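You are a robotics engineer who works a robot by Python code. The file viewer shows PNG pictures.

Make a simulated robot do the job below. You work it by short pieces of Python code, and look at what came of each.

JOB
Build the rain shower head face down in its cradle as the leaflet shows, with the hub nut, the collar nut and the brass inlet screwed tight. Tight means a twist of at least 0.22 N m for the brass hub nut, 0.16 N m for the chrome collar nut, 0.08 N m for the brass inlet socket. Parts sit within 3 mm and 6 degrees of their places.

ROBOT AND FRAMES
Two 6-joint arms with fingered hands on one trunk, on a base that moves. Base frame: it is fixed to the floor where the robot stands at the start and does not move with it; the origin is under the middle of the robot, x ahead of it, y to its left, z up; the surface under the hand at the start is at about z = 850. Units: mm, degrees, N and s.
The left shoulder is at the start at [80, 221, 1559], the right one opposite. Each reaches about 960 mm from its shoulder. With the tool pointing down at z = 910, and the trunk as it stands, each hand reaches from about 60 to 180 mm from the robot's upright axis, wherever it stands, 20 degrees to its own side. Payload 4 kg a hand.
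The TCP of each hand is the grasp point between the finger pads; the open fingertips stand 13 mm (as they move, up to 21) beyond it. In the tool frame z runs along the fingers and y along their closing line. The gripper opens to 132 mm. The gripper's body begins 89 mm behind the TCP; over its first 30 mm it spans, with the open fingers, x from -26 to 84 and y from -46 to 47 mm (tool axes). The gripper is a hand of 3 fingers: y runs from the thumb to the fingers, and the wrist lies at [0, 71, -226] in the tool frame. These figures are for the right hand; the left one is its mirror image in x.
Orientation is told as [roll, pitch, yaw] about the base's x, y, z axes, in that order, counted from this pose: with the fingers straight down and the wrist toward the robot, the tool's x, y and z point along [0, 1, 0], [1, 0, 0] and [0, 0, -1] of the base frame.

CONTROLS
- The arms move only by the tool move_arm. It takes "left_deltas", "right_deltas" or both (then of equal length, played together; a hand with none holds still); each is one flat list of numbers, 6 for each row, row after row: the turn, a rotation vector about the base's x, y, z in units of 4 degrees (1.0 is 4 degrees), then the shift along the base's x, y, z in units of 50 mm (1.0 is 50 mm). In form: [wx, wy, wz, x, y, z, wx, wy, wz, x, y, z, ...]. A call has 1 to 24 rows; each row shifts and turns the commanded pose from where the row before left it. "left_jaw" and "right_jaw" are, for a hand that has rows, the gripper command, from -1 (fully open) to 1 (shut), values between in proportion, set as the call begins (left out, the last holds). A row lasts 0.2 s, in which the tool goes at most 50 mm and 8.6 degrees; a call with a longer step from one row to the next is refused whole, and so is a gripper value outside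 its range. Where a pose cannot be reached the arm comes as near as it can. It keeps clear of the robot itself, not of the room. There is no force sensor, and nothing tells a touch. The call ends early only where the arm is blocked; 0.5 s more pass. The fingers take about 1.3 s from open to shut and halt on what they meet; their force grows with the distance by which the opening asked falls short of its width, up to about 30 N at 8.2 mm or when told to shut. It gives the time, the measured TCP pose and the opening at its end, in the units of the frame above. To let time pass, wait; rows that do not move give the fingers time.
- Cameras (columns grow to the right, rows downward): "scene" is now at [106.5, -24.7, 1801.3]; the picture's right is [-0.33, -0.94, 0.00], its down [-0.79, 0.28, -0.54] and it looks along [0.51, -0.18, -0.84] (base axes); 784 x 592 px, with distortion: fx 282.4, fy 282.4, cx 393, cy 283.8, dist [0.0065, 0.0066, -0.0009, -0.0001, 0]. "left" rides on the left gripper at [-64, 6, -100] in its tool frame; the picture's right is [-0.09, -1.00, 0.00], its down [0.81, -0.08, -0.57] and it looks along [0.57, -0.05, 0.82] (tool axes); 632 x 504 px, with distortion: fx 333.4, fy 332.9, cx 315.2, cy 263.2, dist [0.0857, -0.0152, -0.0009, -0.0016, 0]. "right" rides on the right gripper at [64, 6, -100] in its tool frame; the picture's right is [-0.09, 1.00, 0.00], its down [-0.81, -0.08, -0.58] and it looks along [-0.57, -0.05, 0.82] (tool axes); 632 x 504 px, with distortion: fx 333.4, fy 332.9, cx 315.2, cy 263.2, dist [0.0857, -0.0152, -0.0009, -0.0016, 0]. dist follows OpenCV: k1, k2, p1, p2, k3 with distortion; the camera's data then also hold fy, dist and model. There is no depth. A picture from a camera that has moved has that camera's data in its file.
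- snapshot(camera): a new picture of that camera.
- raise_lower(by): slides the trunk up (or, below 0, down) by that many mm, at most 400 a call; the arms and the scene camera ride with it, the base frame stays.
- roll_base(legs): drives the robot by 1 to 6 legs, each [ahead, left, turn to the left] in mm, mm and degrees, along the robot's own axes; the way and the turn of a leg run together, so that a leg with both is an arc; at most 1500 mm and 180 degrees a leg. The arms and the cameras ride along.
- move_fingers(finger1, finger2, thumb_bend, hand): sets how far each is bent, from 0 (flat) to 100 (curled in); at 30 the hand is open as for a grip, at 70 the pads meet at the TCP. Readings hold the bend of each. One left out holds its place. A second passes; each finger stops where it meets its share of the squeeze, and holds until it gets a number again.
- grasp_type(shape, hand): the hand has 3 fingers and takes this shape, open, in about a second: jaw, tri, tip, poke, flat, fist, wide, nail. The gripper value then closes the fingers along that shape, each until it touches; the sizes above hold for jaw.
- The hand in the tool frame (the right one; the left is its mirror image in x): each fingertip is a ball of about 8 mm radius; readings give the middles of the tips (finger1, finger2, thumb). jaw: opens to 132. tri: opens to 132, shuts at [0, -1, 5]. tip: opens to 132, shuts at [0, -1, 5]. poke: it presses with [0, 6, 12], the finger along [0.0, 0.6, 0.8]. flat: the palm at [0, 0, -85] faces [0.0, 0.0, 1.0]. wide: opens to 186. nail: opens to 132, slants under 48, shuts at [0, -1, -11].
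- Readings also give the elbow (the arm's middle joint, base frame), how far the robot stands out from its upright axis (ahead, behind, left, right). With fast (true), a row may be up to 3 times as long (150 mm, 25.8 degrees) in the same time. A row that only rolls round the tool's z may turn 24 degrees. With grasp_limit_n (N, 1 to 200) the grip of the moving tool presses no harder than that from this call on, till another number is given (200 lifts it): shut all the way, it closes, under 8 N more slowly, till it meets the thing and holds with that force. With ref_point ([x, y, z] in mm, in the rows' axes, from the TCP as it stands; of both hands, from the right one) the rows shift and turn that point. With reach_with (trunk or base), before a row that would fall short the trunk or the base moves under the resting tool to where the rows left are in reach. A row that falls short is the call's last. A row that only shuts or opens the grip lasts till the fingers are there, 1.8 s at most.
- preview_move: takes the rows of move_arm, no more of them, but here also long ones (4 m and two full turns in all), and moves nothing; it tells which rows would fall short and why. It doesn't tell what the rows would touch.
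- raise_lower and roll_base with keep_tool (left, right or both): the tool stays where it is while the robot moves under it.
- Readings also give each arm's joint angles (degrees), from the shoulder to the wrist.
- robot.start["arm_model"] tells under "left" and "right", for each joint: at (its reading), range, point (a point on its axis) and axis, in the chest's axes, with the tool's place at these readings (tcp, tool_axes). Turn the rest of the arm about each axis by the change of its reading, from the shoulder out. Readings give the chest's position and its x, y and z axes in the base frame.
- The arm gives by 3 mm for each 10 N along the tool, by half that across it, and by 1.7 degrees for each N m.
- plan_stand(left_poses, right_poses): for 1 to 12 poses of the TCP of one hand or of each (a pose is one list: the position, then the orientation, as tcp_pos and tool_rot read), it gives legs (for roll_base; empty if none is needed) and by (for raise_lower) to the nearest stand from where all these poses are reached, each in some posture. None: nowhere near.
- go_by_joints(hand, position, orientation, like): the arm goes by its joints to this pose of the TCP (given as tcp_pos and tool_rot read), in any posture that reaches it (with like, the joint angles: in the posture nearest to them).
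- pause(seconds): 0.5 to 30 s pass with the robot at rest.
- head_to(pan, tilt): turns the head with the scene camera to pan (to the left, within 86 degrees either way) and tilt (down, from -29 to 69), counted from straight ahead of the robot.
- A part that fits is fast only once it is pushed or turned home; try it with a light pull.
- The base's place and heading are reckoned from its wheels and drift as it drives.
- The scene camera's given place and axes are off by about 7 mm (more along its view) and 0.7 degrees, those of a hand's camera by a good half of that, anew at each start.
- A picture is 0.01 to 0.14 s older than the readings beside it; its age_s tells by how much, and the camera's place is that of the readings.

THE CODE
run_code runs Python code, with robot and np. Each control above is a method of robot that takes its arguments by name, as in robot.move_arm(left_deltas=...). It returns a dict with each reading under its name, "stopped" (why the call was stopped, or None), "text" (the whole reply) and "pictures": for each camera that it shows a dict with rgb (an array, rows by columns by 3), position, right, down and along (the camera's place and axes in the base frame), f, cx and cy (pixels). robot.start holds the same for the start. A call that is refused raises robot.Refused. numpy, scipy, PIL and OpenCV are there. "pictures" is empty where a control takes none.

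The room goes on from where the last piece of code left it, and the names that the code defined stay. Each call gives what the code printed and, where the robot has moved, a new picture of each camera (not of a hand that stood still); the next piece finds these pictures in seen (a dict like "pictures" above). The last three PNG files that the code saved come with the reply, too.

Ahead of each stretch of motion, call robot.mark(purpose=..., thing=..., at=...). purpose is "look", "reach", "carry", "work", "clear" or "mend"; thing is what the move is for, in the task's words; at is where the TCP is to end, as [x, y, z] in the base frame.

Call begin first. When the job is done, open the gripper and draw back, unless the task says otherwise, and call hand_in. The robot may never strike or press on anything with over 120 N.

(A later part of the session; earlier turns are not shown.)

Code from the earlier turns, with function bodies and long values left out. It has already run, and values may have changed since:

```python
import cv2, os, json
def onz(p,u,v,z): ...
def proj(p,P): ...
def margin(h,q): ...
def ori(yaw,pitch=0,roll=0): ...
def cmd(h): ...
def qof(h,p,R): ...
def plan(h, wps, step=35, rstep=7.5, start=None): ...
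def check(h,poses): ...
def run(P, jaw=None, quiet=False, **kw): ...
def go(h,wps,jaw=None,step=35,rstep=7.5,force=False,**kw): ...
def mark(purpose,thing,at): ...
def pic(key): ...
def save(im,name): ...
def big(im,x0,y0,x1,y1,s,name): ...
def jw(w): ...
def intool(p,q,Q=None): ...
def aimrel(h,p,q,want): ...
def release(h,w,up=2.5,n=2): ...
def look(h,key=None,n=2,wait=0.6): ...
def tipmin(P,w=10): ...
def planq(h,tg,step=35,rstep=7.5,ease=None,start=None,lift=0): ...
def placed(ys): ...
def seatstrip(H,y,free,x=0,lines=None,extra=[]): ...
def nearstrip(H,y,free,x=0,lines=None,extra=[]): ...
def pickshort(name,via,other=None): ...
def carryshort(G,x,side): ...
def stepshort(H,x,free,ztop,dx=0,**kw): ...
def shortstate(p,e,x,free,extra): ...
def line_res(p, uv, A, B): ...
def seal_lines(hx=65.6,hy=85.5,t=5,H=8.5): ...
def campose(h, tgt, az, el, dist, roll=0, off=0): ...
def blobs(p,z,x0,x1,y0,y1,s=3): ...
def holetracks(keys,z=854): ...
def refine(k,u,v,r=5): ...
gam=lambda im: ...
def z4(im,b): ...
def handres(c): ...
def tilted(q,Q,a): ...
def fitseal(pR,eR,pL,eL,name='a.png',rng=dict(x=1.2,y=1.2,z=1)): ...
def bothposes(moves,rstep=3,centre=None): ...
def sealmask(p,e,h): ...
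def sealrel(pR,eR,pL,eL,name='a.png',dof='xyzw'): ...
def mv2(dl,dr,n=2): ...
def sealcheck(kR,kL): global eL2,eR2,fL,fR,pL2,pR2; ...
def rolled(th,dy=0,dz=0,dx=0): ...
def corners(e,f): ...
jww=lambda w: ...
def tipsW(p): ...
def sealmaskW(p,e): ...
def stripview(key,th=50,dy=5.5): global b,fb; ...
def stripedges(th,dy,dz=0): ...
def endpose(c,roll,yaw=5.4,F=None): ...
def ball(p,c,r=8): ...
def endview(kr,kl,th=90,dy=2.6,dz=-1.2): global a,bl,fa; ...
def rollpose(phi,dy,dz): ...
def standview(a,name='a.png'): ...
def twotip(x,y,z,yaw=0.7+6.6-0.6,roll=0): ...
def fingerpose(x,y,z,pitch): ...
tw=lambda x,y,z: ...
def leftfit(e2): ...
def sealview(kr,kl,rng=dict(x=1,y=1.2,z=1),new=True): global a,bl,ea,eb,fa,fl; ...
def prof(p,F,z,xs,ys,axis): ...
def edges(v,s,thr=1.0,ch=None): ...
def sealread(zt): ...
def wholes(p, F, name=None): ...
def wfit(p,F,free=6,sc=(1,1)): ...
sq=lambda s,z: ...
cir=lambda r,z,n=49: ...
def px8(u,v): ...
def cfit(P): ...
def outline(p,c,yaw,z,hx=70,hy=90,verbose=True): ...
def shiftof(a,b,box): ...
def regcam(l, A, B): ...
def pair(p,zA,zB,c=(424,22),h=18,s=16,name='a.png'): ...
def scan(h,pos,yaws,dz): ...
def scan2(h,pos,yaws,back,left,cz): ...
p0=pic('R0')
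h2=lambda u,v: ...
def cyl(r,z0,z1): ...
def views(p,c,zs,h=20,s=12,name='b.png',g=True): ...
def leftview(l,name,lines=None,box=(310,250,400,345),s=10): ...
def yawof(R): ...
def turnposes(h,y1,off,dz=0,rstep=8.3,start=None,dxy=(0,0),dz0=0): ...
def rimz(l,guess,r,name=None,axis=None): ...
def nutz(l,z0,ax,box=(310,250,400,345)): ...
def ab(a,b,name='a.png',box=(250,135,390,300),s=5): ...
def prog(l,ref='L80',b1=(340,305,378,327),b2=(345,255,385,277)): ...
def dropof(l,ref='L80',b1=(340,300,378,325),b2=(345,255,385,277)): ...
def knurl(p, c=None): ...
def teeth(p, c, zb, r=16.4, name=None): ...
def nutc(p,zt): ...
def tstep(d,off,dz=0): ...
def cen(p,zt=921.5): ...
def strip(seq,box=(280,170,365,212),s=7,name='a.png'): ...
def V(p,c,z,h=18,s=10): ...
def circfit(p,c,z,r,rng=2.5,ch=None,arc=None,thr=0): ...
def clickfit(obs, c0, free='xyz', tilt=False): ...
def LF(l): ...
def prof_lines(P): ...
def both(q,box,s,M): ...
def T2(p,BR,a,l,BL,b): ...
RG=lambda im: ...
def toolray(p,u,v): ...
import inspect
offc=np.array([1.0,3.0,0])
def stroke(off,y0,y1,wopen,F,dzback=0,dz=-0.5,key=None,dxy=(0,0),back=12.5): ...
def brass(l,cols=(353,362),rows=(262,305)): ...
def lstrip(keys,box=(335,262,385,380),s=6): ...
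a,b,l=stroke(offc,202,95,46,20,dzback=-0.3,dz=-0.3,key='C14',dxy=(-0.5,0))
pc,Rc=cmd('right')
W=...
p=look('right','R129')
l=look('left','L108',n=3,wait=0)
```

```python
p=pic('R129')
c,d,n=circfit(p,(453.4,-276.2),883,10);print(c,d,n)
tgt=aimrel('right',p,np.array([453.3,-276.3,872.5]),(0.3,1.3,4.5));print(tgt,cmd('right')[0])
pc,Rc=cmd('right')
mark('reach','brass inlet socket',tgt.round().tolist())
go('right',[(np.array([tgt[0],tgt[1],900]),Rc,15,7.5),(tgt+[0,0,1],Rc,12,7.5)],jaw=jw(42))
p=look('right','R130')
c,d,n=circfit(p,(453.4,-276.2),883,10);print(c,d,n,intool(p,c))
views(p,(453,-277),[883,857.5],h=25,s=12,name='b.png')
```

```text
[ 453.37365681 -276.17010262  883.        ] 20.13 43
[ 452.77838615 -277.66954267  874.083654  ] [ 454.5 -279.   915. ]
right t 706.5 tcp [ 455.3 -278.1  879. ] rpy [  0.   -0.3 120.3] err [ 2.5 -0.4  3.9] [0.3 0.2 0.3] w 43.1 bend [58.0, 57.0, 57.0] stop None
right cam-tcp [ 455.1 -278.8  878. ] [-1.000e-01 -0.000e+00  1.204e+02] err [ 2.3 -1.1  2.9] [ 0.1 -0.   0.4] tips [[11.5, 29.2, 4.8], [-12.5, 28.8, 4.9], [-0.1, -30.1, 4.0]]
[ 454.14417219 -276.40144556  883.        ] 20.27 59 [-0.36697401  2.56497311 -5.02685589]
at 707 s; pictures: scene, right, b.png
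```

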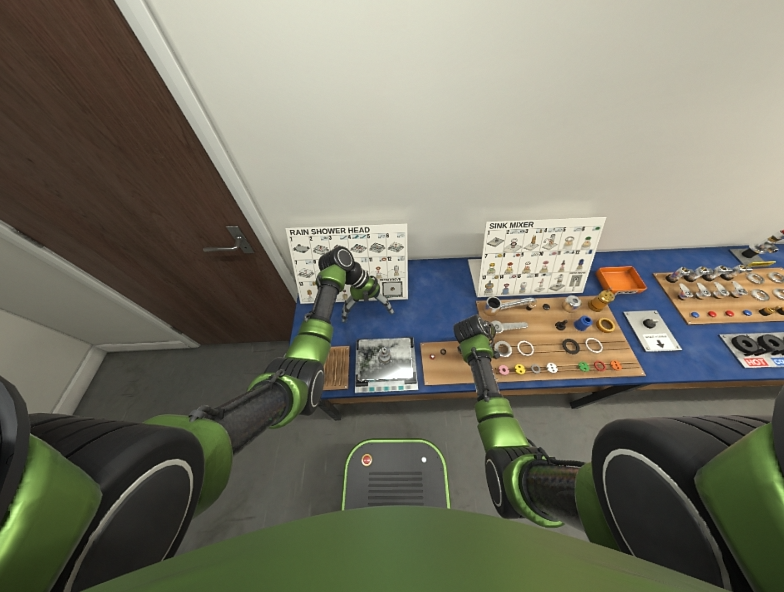

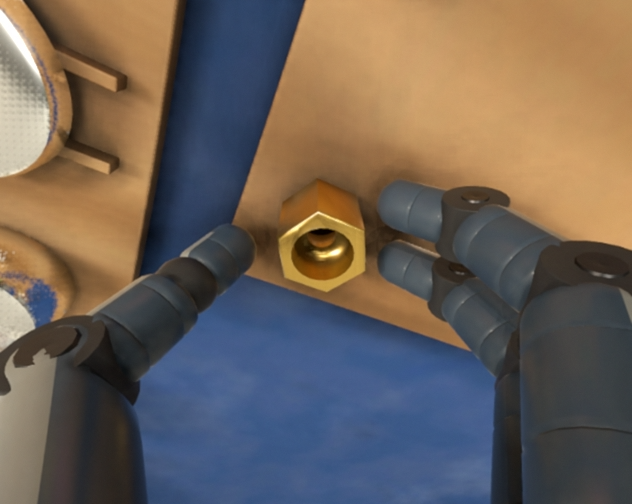

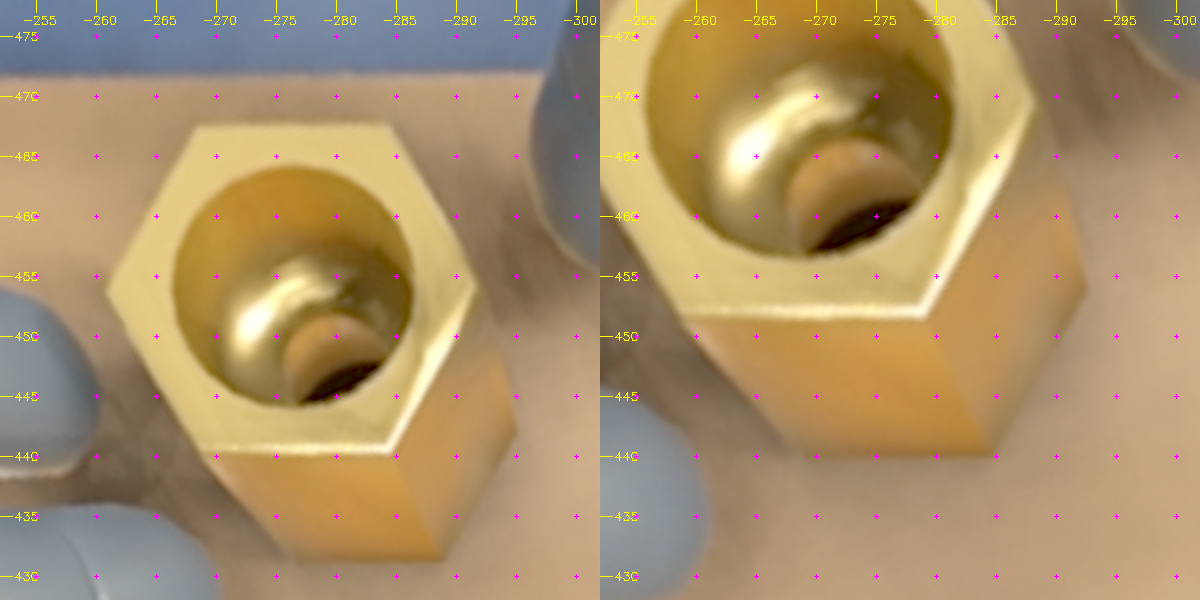

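```python
pc,Rc=cmd('right')
mark('reach','brass inlet socket',pc.round().tolist())
run({'right':[(pc,Rc)]},{'right':1},grasp_limit_n=10)
p0=look('right','R131',wait=0.2)
mark('carry','brass inlet socket',[453,-277,905])
go('right',[(pc+[0,0,10],Rc,8,7.5),(pc+[0,0,30],Rc,15,7.5)])
p=look('right','R132')
ab(p0,p,'a.png',(255,160,385,310),5)
```

```text
right t 708.6 tcp [ 455.2 -278.2  878.8] rpy [-1.000e-01 -3.000e-01  1.203e+02] err [ 2.5 -0.5  3.7] [0.3 0.1 0.3] w 24.9 bend [63.0, 65.0, 62.0] stop None
Traceback (most recent call last):
  File "code275", line 4, in <module>
    p0=look('right','R131',wait=0.2)
Refused: 0.2 is not a number from 0.5 to 30
at 709 s; pictures: scene, right
```

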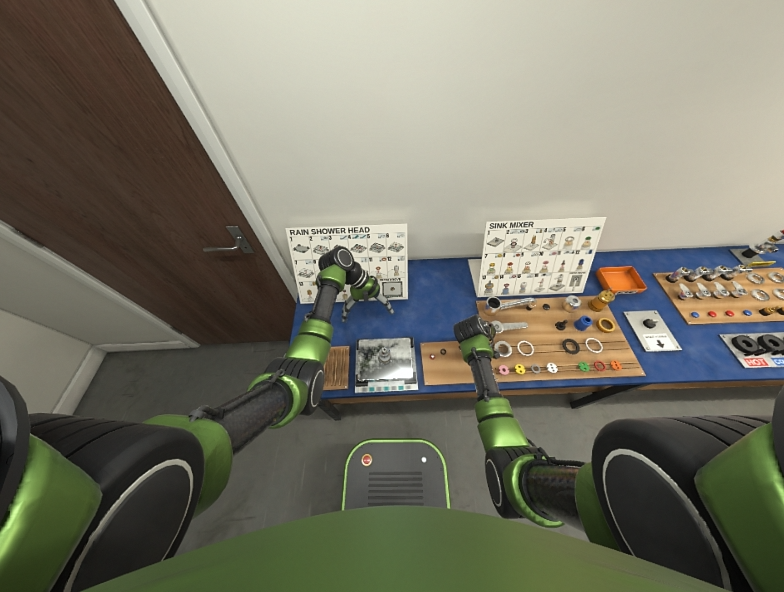

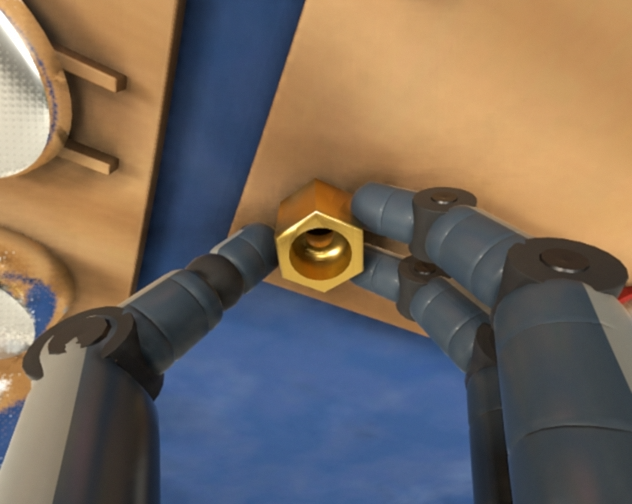

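```python
p0=look('right','R131',wait=0)
c,d,n=circfit(p0,(454,-276.6),883,10);oi=intool(p0,c);print(c,d,n,oi)
pc,Rc=cmd('right')
q=np.array([423.8,23.95,1000.])-ori(200)@np.array([oi[0],oi[1],0]);print(q)
mark('carry','brass inlet socket',q.round().tolist())
W=[(pc+[0,0,12],Rc,8,7.5),(pc+[0,3,45],Rc,20,7.5),(np.array([445,-190,990.]),ori(143),35,7.5),(np.array([430,-45,1015.]),ori(186),35,7.5),(q+[0,-6,11],ori(198),25,7.5),(q,ori(200),8,7.5)]
check('right',plan('right',W))
go('right',W)
p=look('right','R132');l=look('left','L109',n=3,wait=0)
ab(p0,p,'c.png',(255,160,385,310),5)
big(l['rgb'],305,305,425,455,7,'a.png')
big(p['rgb'],245,100,405,320,5,'b.png')
```

```text
right cam-tcp [ 455.1 -278.9  877.8] [ -0.   -0.  120.3] err [ 2.3 -1.3  2.8] [ 0.1 -0.   0.3] tips [[12.1, 20.3, 5.2], [-11.9, 17.2, 5.0], [0.3, -19.4, 3.3]]
[ 454.26279998 -277.22605059  883.        ] 20.38 60 [-0.15269578  1.88790369 -5.1499263 ]
[ 425.6262742    24.45221399 1000.        ]
right rows 19 min margin 11 max joint step 5 end q [-39, -3, 103, -13, -62, -160] 
right t 712.8 tcp [ 430.6   25.8 1003.6] rpy [ 1.000e-01 -5.000e-01 -1.598e+02] err [4.9 1.3 3.6] [-0.3  0.4  0.2] w 23.6 bend [63.0, 65.0, 63.0] stop None
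right cam-tcp [ 431.    24.9 1003.1] [ 1.000e-01 -3.000e-01 -1.598e+02] err [5.3 0.4 3.1] [-0.2  0.3  0.2] tips [[12.1, 20.3, 5.2], [-11.9, 17.2, 5.0], [0.0, -20.2, 3.9]]
left cam-tcp [545.   75.6 977.9] [14.8 -1.8 96.7] err [-3.  -2.4  5.9] [-0.  -0.1 -0.1] tips [[-12.5, 78.0, 2.9], [12.0, 78.1, 3.4], [-0.4, -78.2, 2.1]]
at 713 s; pictures: scene, right, c.png, a.png, b.png
```

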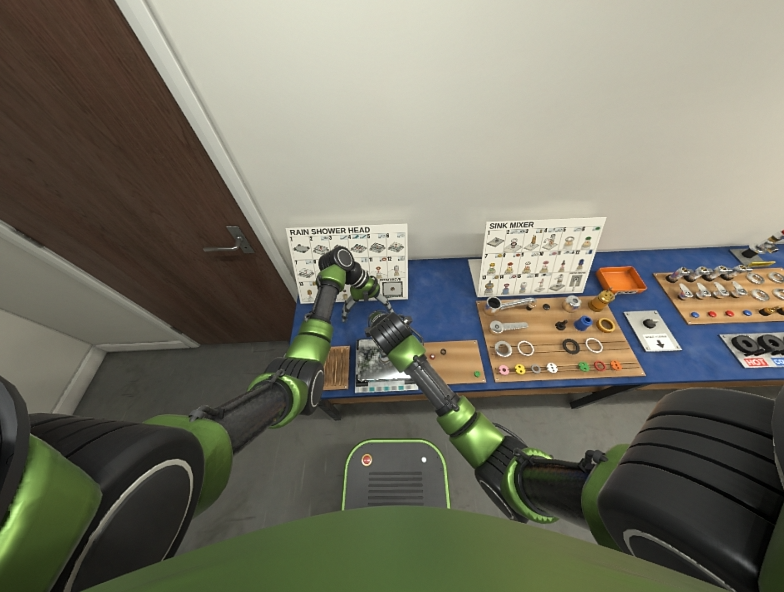

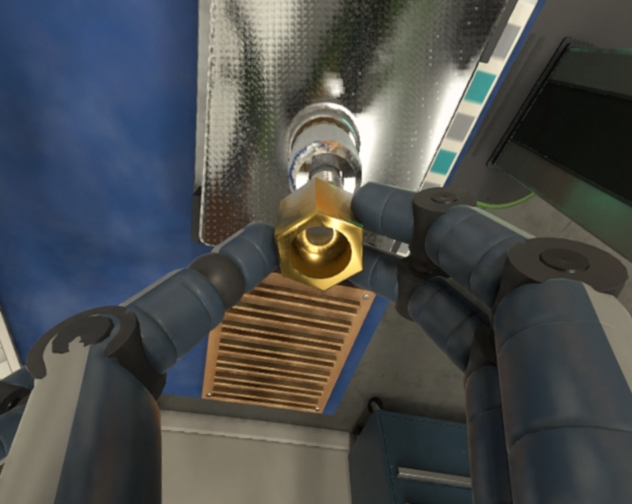

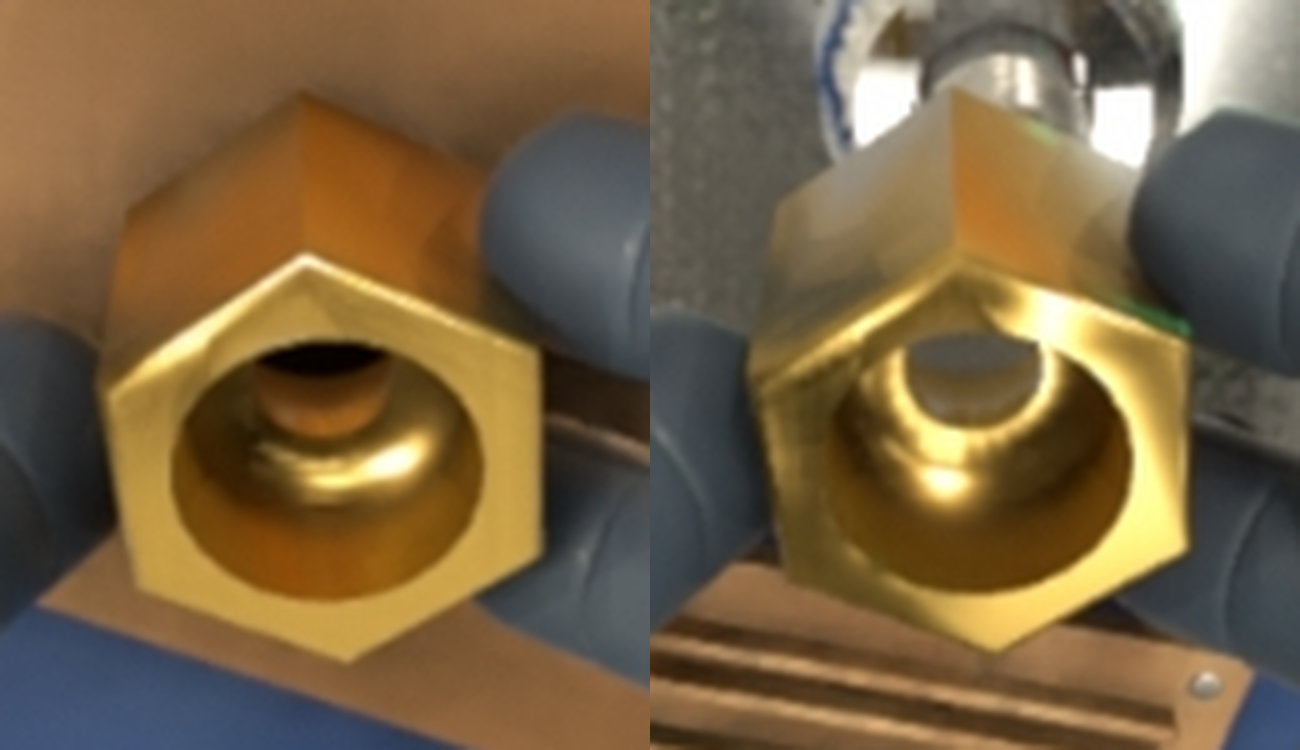

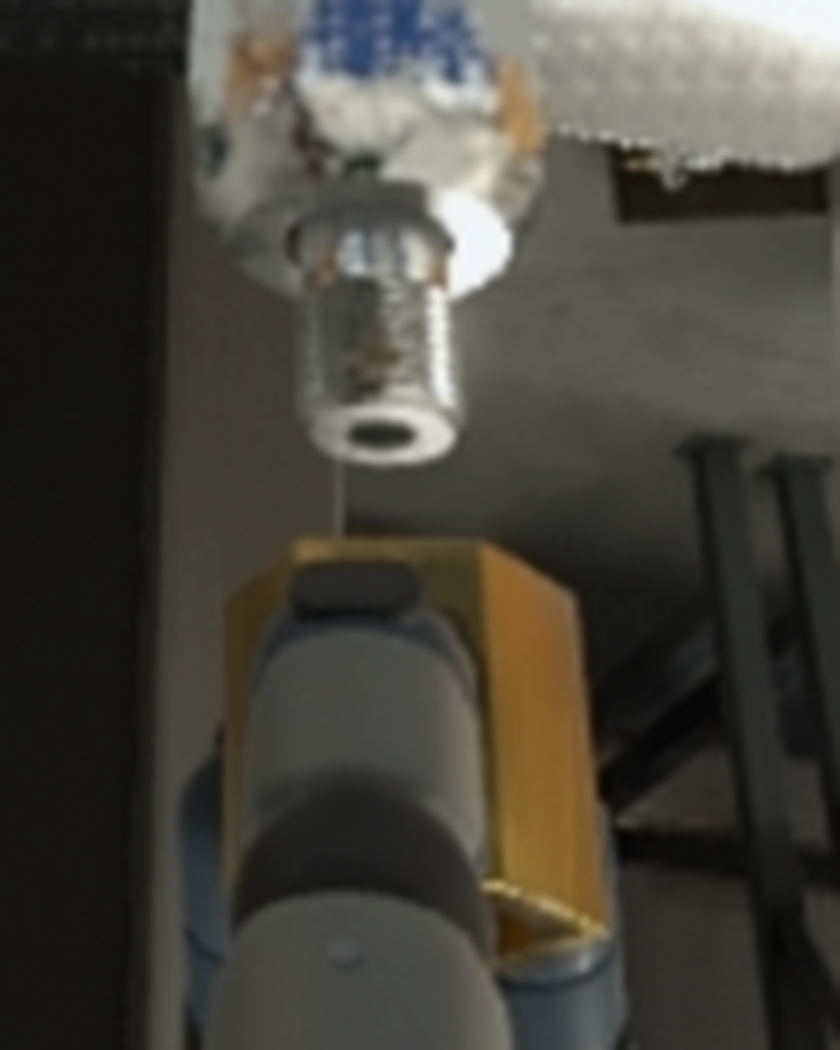

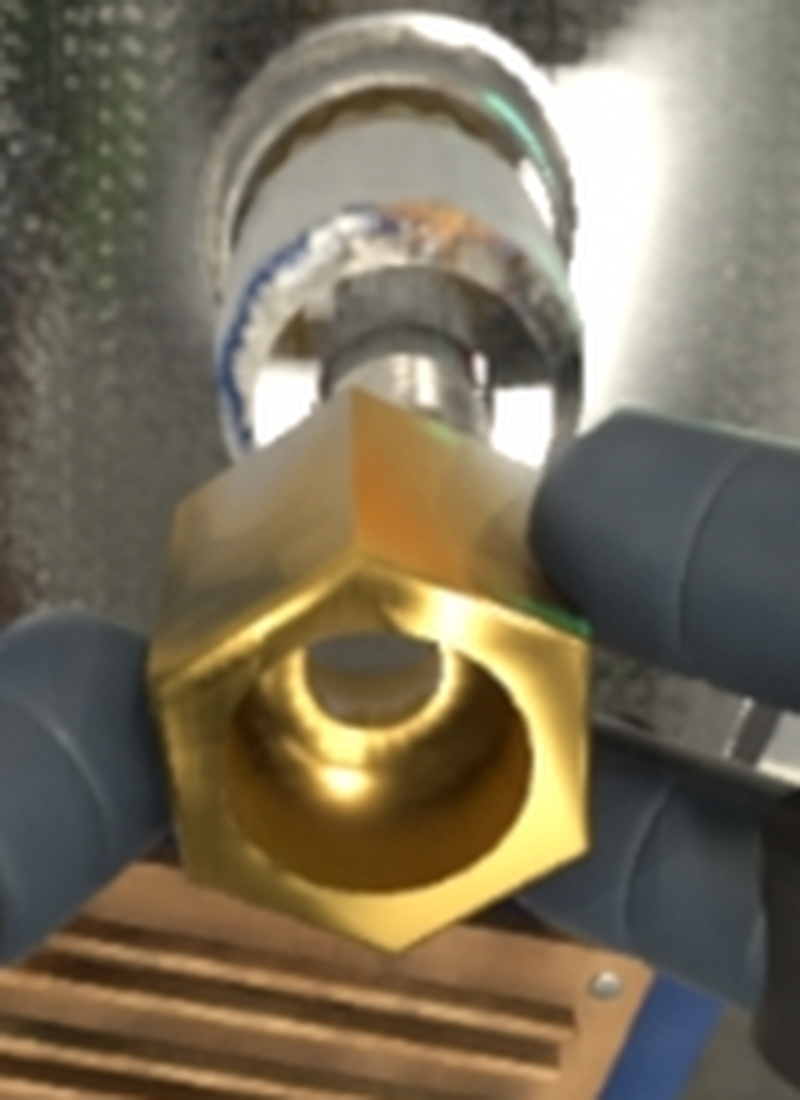

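```python
p=pic('R132');l=LF(pic('L109'))
BR=(245,100,5);BL=(305,305,7)
A,ra=T2(p,BR,(353,387),l,BL,(578,597));B,rb=T2(p,BR,(176,508),l,BL,(480,540))
C,rc=T2(p,BR,(360,553),l,BL,(610,935));D,rd=T2(p,BR,(155,680),l,BL,(487,883))
for X,r in ((A,ra),(B,rb),(C,rc),(D,rd)): print(X.round(2),r,intool(p,X).round(2))
def hexc(A,B):
    m=(A+B)/2;t=(B-A);n=np.array([-t[1],t[0],0]);n/=np.linalg.norm(n)
    return m+n*np.linalg.norm(t[:2])*0.866
print('bottom',hexc(A,B),'top',hexc(C,D))
big(p['rgb'],285,125,365,205,12,'b.png')
big(l['rgb'],325,320,395,400,12,'a.png')
```

```text
[434.72   8.44 983.47] [[0.0, 0.2], [0.1, -0.0]] [16.67  2.03 19.63]
[445.02  20.73 983.77] [[0.2, 0.7], [0.4, -0.2]] [  8.69 -11.88  19.24]
[ 434.51    8.36 1009.85] [[0.0, 0.0], [0.0, -0.0]] [16.72  2.4  -6.75]
[ 444.11   21.04 1009.3 ] [[0.6, 2.9], [1.4, -0.9]] [  8.13 -10.98  -6.29]
bottom [429.22803337  23.51296411 983.62243538] top [ 428.33157372   23.00816046 1009.57747002]
at 713 s; pictures: b.png, a.png
```

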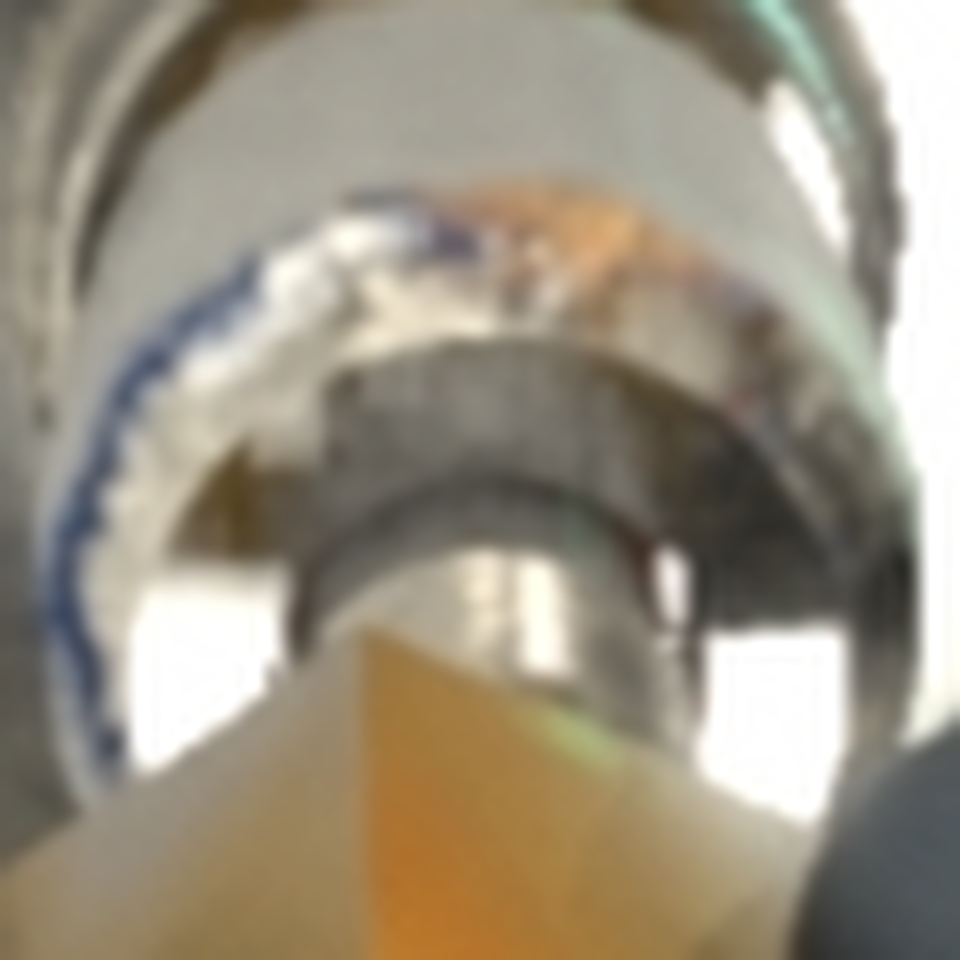

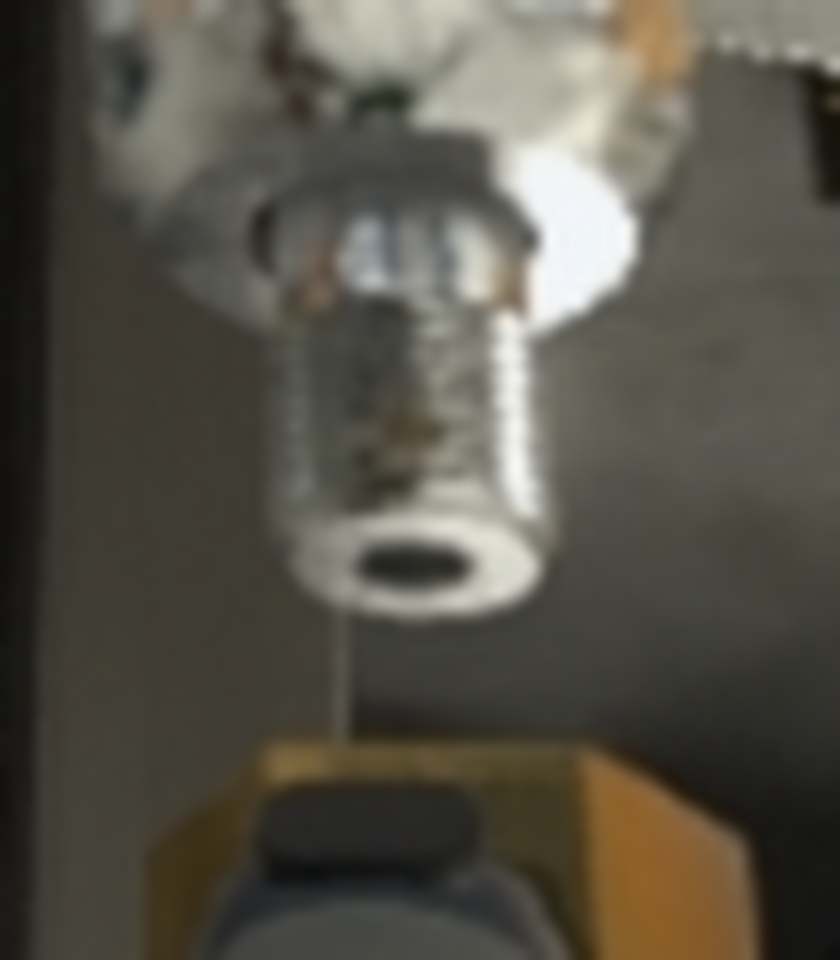

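```python
BR2=(285,125,12);BL2=(325,320,12)
obs=[(p,BR2,[(290,620),(330,545),(410,492),(490,475),(580,495),(650,550),(700,640)],8.85,0),(l,BL2,[(252,235),(280,195),(350,170),(420,170),(490,195),(538,240)],8.85,0),
     (p,BR2,[(130,620),(180,515),(330,378),(500,340),(650,365),(770,440),(848,600),(848,680)],14.3,0),(l,BL2,[(150,245),(230,320),(300,135),(420,128),(550,148),(638,240),(580,312)],14.3,0)]
c,_,r=clickfit(obs,(426,22.5,945));print(c,r)
uv=(325+(414+.5)/12-.5,320+(565+.5)/12-.5)
for z in (966,967,968): print(onz(l,*uv,z))
```

```text
[425.66  23.25 947.68] [-0.5  0.4  0.7  0.8  0.4 -0.3 -0.7 -0.2  0.1  0.2 -0.  -0.9 -1.2  0.4
 -0.2 -0.1 -0.2  0.3  0.9  0.2 -0.6  0.7  0.1 -0.3 -0.5 -0.1 -0.8 -0.5]
[422.94781127  22.24545336 966.        ]
[425.16330915  22.95570927 967.        ]
[427.37880702  23.66596519 968.        ]
at 713 s; pictures: none, as the robot has not moved
```

```python
pc,Rc=cmd('right')
q=pc+[-3.0,0,-13]
mark('carry','brass inlet socket',q.round().tolist())
go('right',[(pc+[-2.5,0,-6],Rc,6,7.5),(q,Rc,4,7.5)])
p=look('right','R133');l=look('left','L110',n=3,wait=0)
big(l['rgb'],315,320,405,430,10,'a.png')
big(p['rgb'],265,115,385,255,8,'b.png')
```

```text
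right t 714.6 tcp [427.2  24.9 991.8] rpy [ 1.000e-01 -2.000e-01 -1.598e+02] err [4.6 0.4 4.8] [-0.2  0.2  0.2] w 23.6 bend [63.0, 65.0, 63.0] stop None
right cam-tcp [427.   24.3 989.8] [ 1.000e-01 -2.000e-01 -1.598e+02] err [ 4.4 -0.2  2.8] [-0.2  0.2  0.2] tips [[12.1, 20.3, 5.2], [-12.2, 15.7, 5.0], [0.0, -20.2, 3.9]]
left cam-tcp [545.   75.6 977.9] [14.8 -1.8 96.7] err [-3.  -2.4  5.9] [-0.  -0.1 -0.1] tips [[-12.5, 78.0, 2.9], [12.0, 78.1, 3.4], [-0.4, -78.2, 2.1]]
at 715 s; pictures: scene, right, a.png, b.png
```

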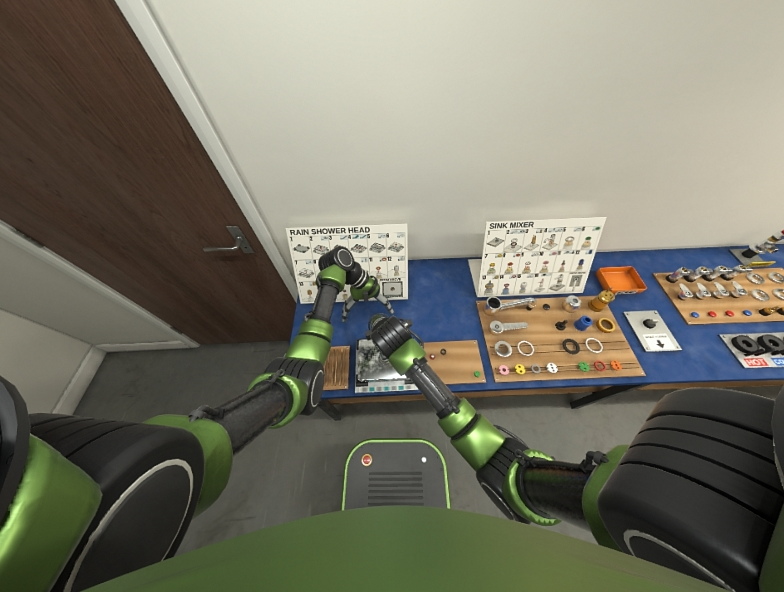

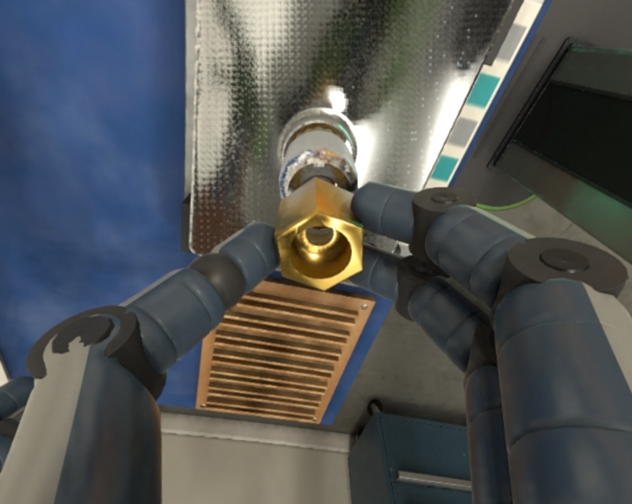

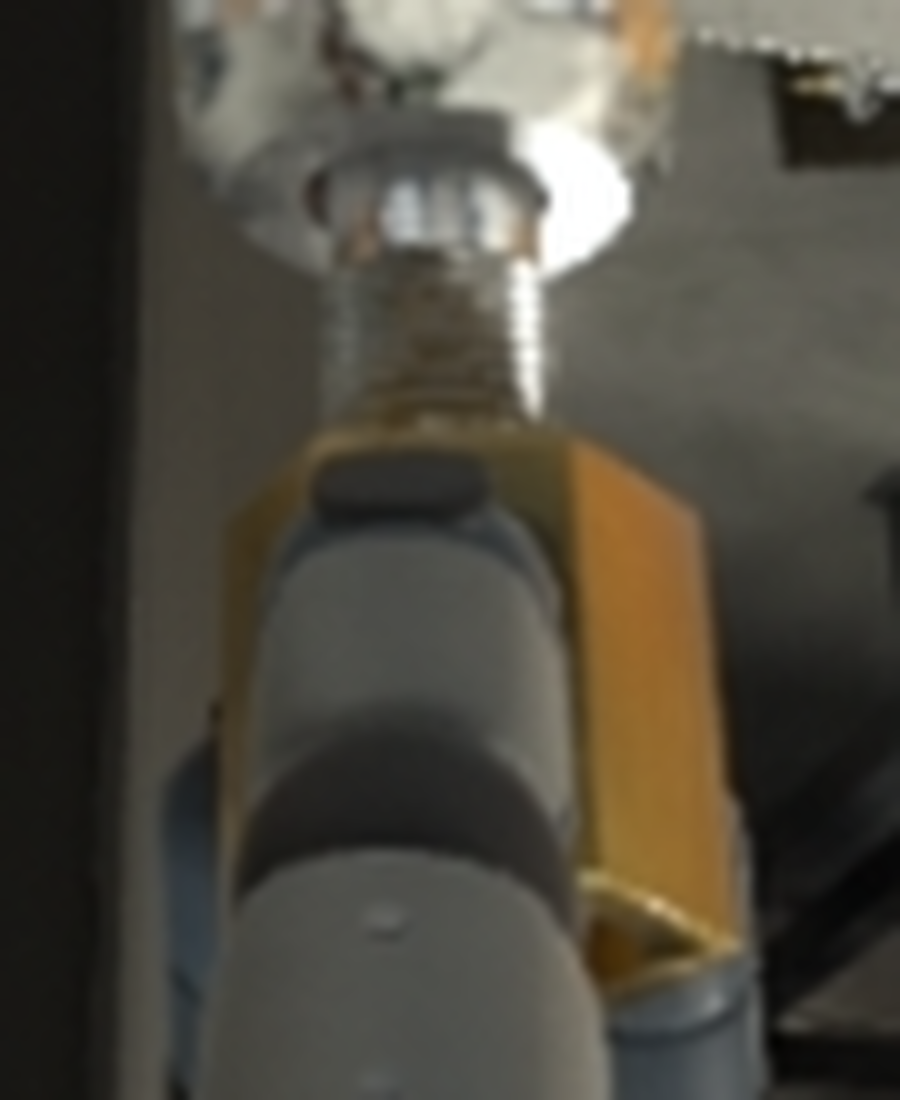

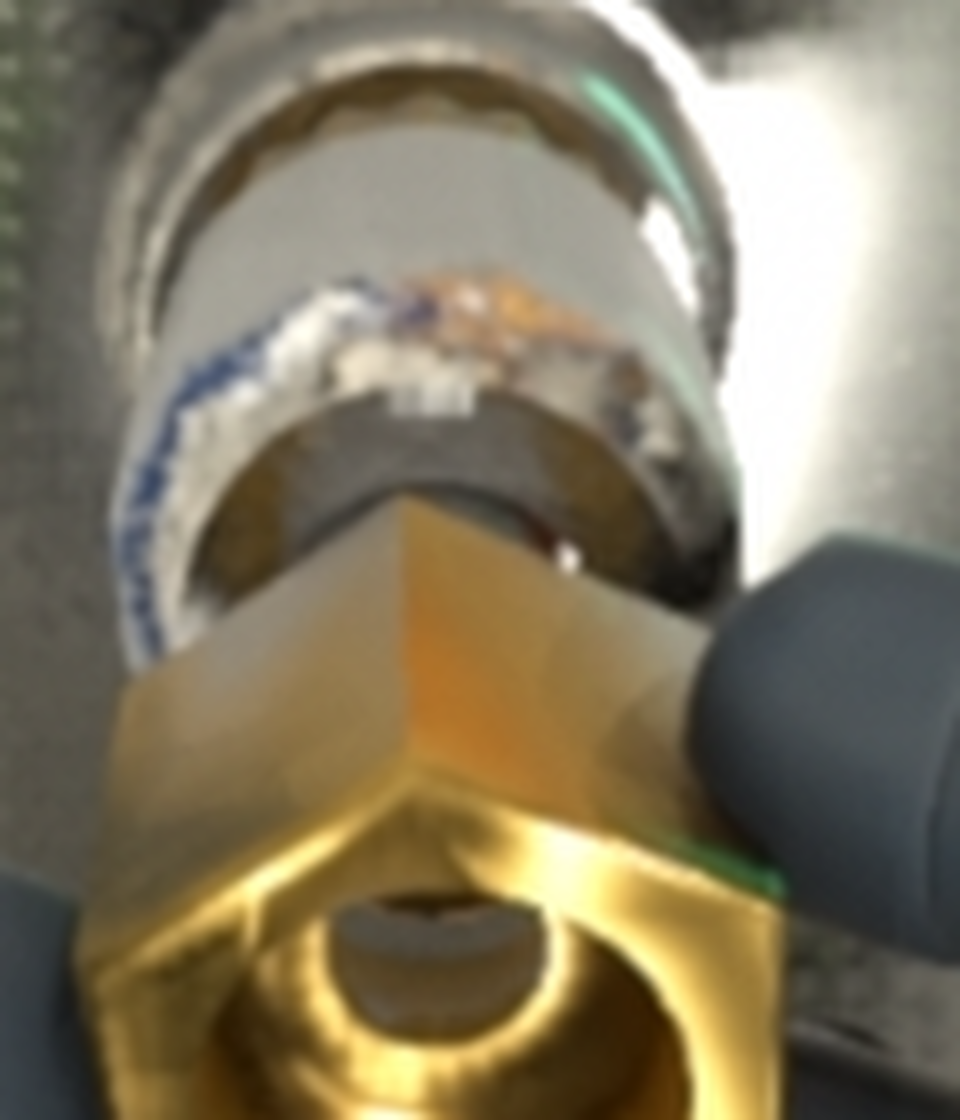

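```python
p=pic('R133');l=LF(pic('L110'))
BR=(265,115,8);BL=(315,320,10)
A,ra=T2(p,BR,(403,493),l,BL,(697,513));B,rb=T2(p,BR,(123,685),l,BL,(572,437))
print(A,ra,B,rb)
def hexc(A,B,ap=13.5):
    m=(A+B)/2;t=(B-A);n=np.array([-t[1],t[0],0]);n/=np.linalg.norm(n)
    return m+n*ap
hc=hexc(A,B);print('inlet',hc)
obs=[(p,BR,[(290,560),(350,503),(430,482),(510,505),(560,550)],8.85,0),(l,BL,[(307,195),(330,162),(390,142),(450,142),(505,162),(547,200)],8.85,0),
     (p,BR,[(180,605),(215,520),(310,420),(430,385),(540,405),(640,490),(685,560)],14.3,0),(l,BL,[(225,205),(290,266),(350,113),(450,107),(556,123),(630,200),(580,260)],14.3,0)]
c,_,r=clickfit(obs,(426,22.5,945));print(c,r)
print(onz(l,*uv,967.4))
f=lambda B,X,P:((proj(P,np.array(X))+.5-np.array(B[:2]))*B[2]-.5).round(0)
print(f(BL,hc,l),f(BR,hc,p),f(BR,[c[0],c[1],hc[2]],p),f(BL,[c[0],c[1],hc[2]],l))
```

```text
[430.96219874   7.66973613 969.98841764] [[0.0, 0.1], [0.1, -0.0]] [441.18324356  19.52670105 970.78066212] [[0.1, 0.4], [0.2, -0.1]]
inlet [425.84748339  22.41266767 970.38453988]
[424.95  23.6  947.49] [ 0.8  0.9  0.8  0.1 -0.5 -0.6 -0.   0.2  0.1 -0.6 -0.5 -0.6 -1.4 -0.5
 -0.   0.  -0.9  0.1 -0.1 -0.3 -0.4 -0.4  0.3 -0.1 -0.3]
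[426.00386712  23.17761338 967.4       ]
[457. 517.] [429. 815.] [441. 841.] [436. 520.]
at 715 s; pictures: none, as the robot has not moved
```

```python
pc,Rc=cmd('right')
q=pc+[-0.2,0.8,-6]
mark('carry','brass inlet socket',q.round().tolist())
go('right',[(pc+[-0.2,0.8,-1],Rc,2,7.5),(q,Rc,1.7,7.5)])
p=look('right','R134');l=look('left','L111',n=3,wait=0)
big(l['rgb'],315,320,405,430,10,'a.png')
ab(pic('R133'),p,'b.png',(255,130,385,310),5)
```

```text
right t 716.4 tcp [423.9  24.8 983.9] rpy [   0.2   -0.3 -159.8] err [ 1.5 -0.5  2.9] [-0.3  0.2  0.2] w 23.5 bend [63.0, 65.0, 63.0] stop None
right cam-tcp [424.9  25.  983.4] [ 1.000e-01 -3.000e-01 -1.598e+02] err [ 2.5 -0.3  2.4] [-0.2  0.2  0.2] tips [[12.1, 20.3, 5.2], [-12.2, 15.7, 5.0], [0.0, -20.2, 3.9]]
left cam-tcp [545.   75.6 977.9] [14.8 -1.8 96.7] err [-3.  -2.4  5.9] [-0.  -0.1 -0.1] tips [[-12.5, 78.0, 2.9], [12.0, 78.1, 3.4], [-0.4, -78.2, 2.1]]
at 717 s; pictures: scene, right, a.png, b.png
```

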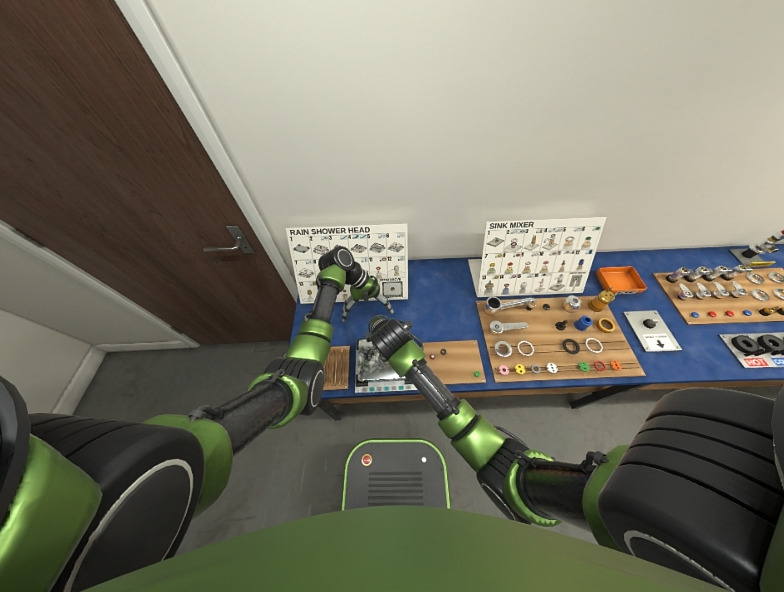

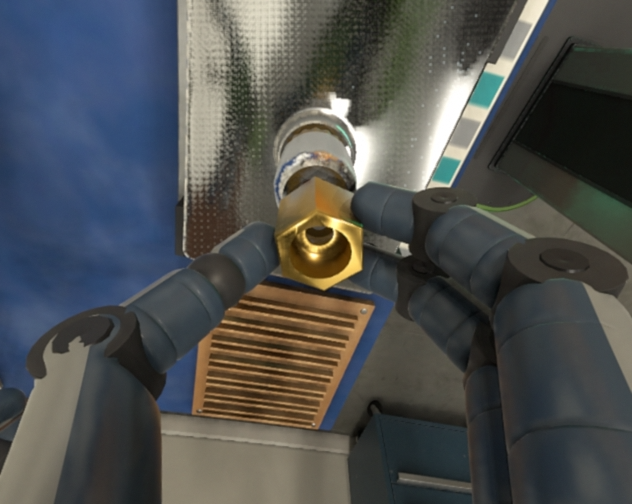

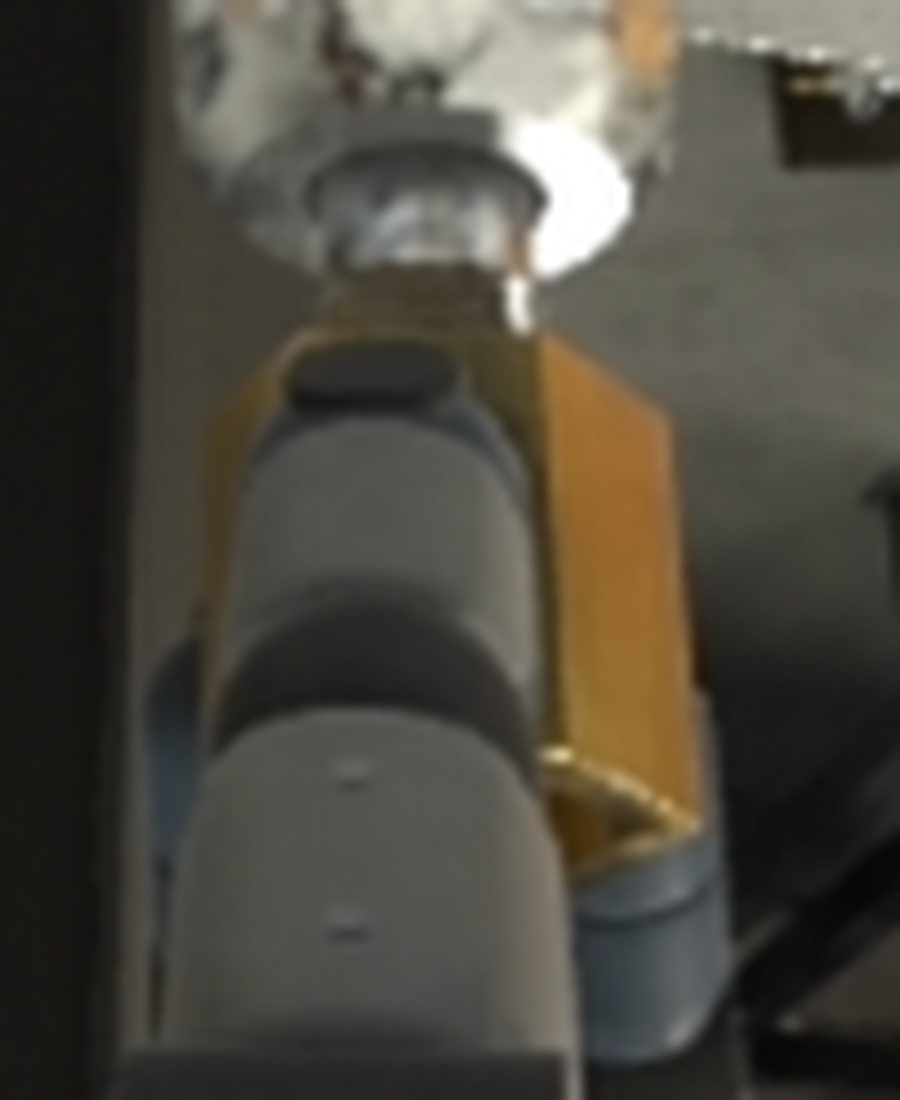

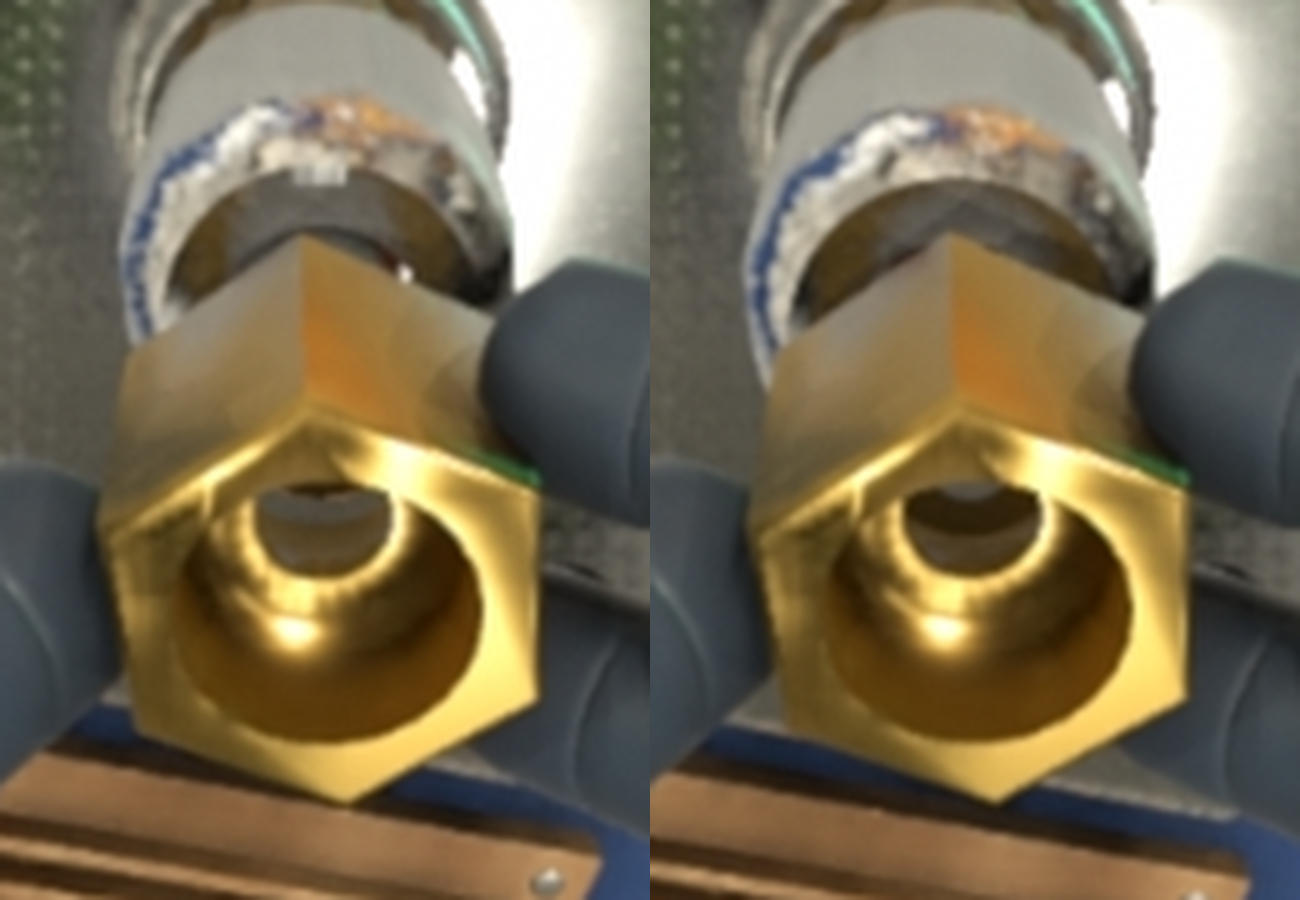

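```python
p=pic('R134');l=LF(pic('L111'))
big(p['rgb'],265,115,385,255,8,'b.png')
save(np.hstack([cv2.resize(np.ascontiguousarray(pic(k)['rgb'][320:375,330:390]),None,fx=10,fy=10,interpolation=cv2.INTER_CUBIC) for k in ('L110','L111')]),'a.png')
A,ra=T2(p,BR,(403,493),l,BL,(665,408));B,rb=T2(p,BR,(123,685),l,BL,(542,335))
print(A,ra,B,rb,hexc(A,B))
```

```text
[428.77145835   8.66899789 962.09876999] [[-0.1, -0.6], [-0.3, 0.1]] [439.09993598  20.55849542 963.25500728] [[-0.0, -0.0], [-0.0, 0.0]] [423.7441878   23.4671718  962.67688864]
at 717 s; pictures: b.png, a.png
```

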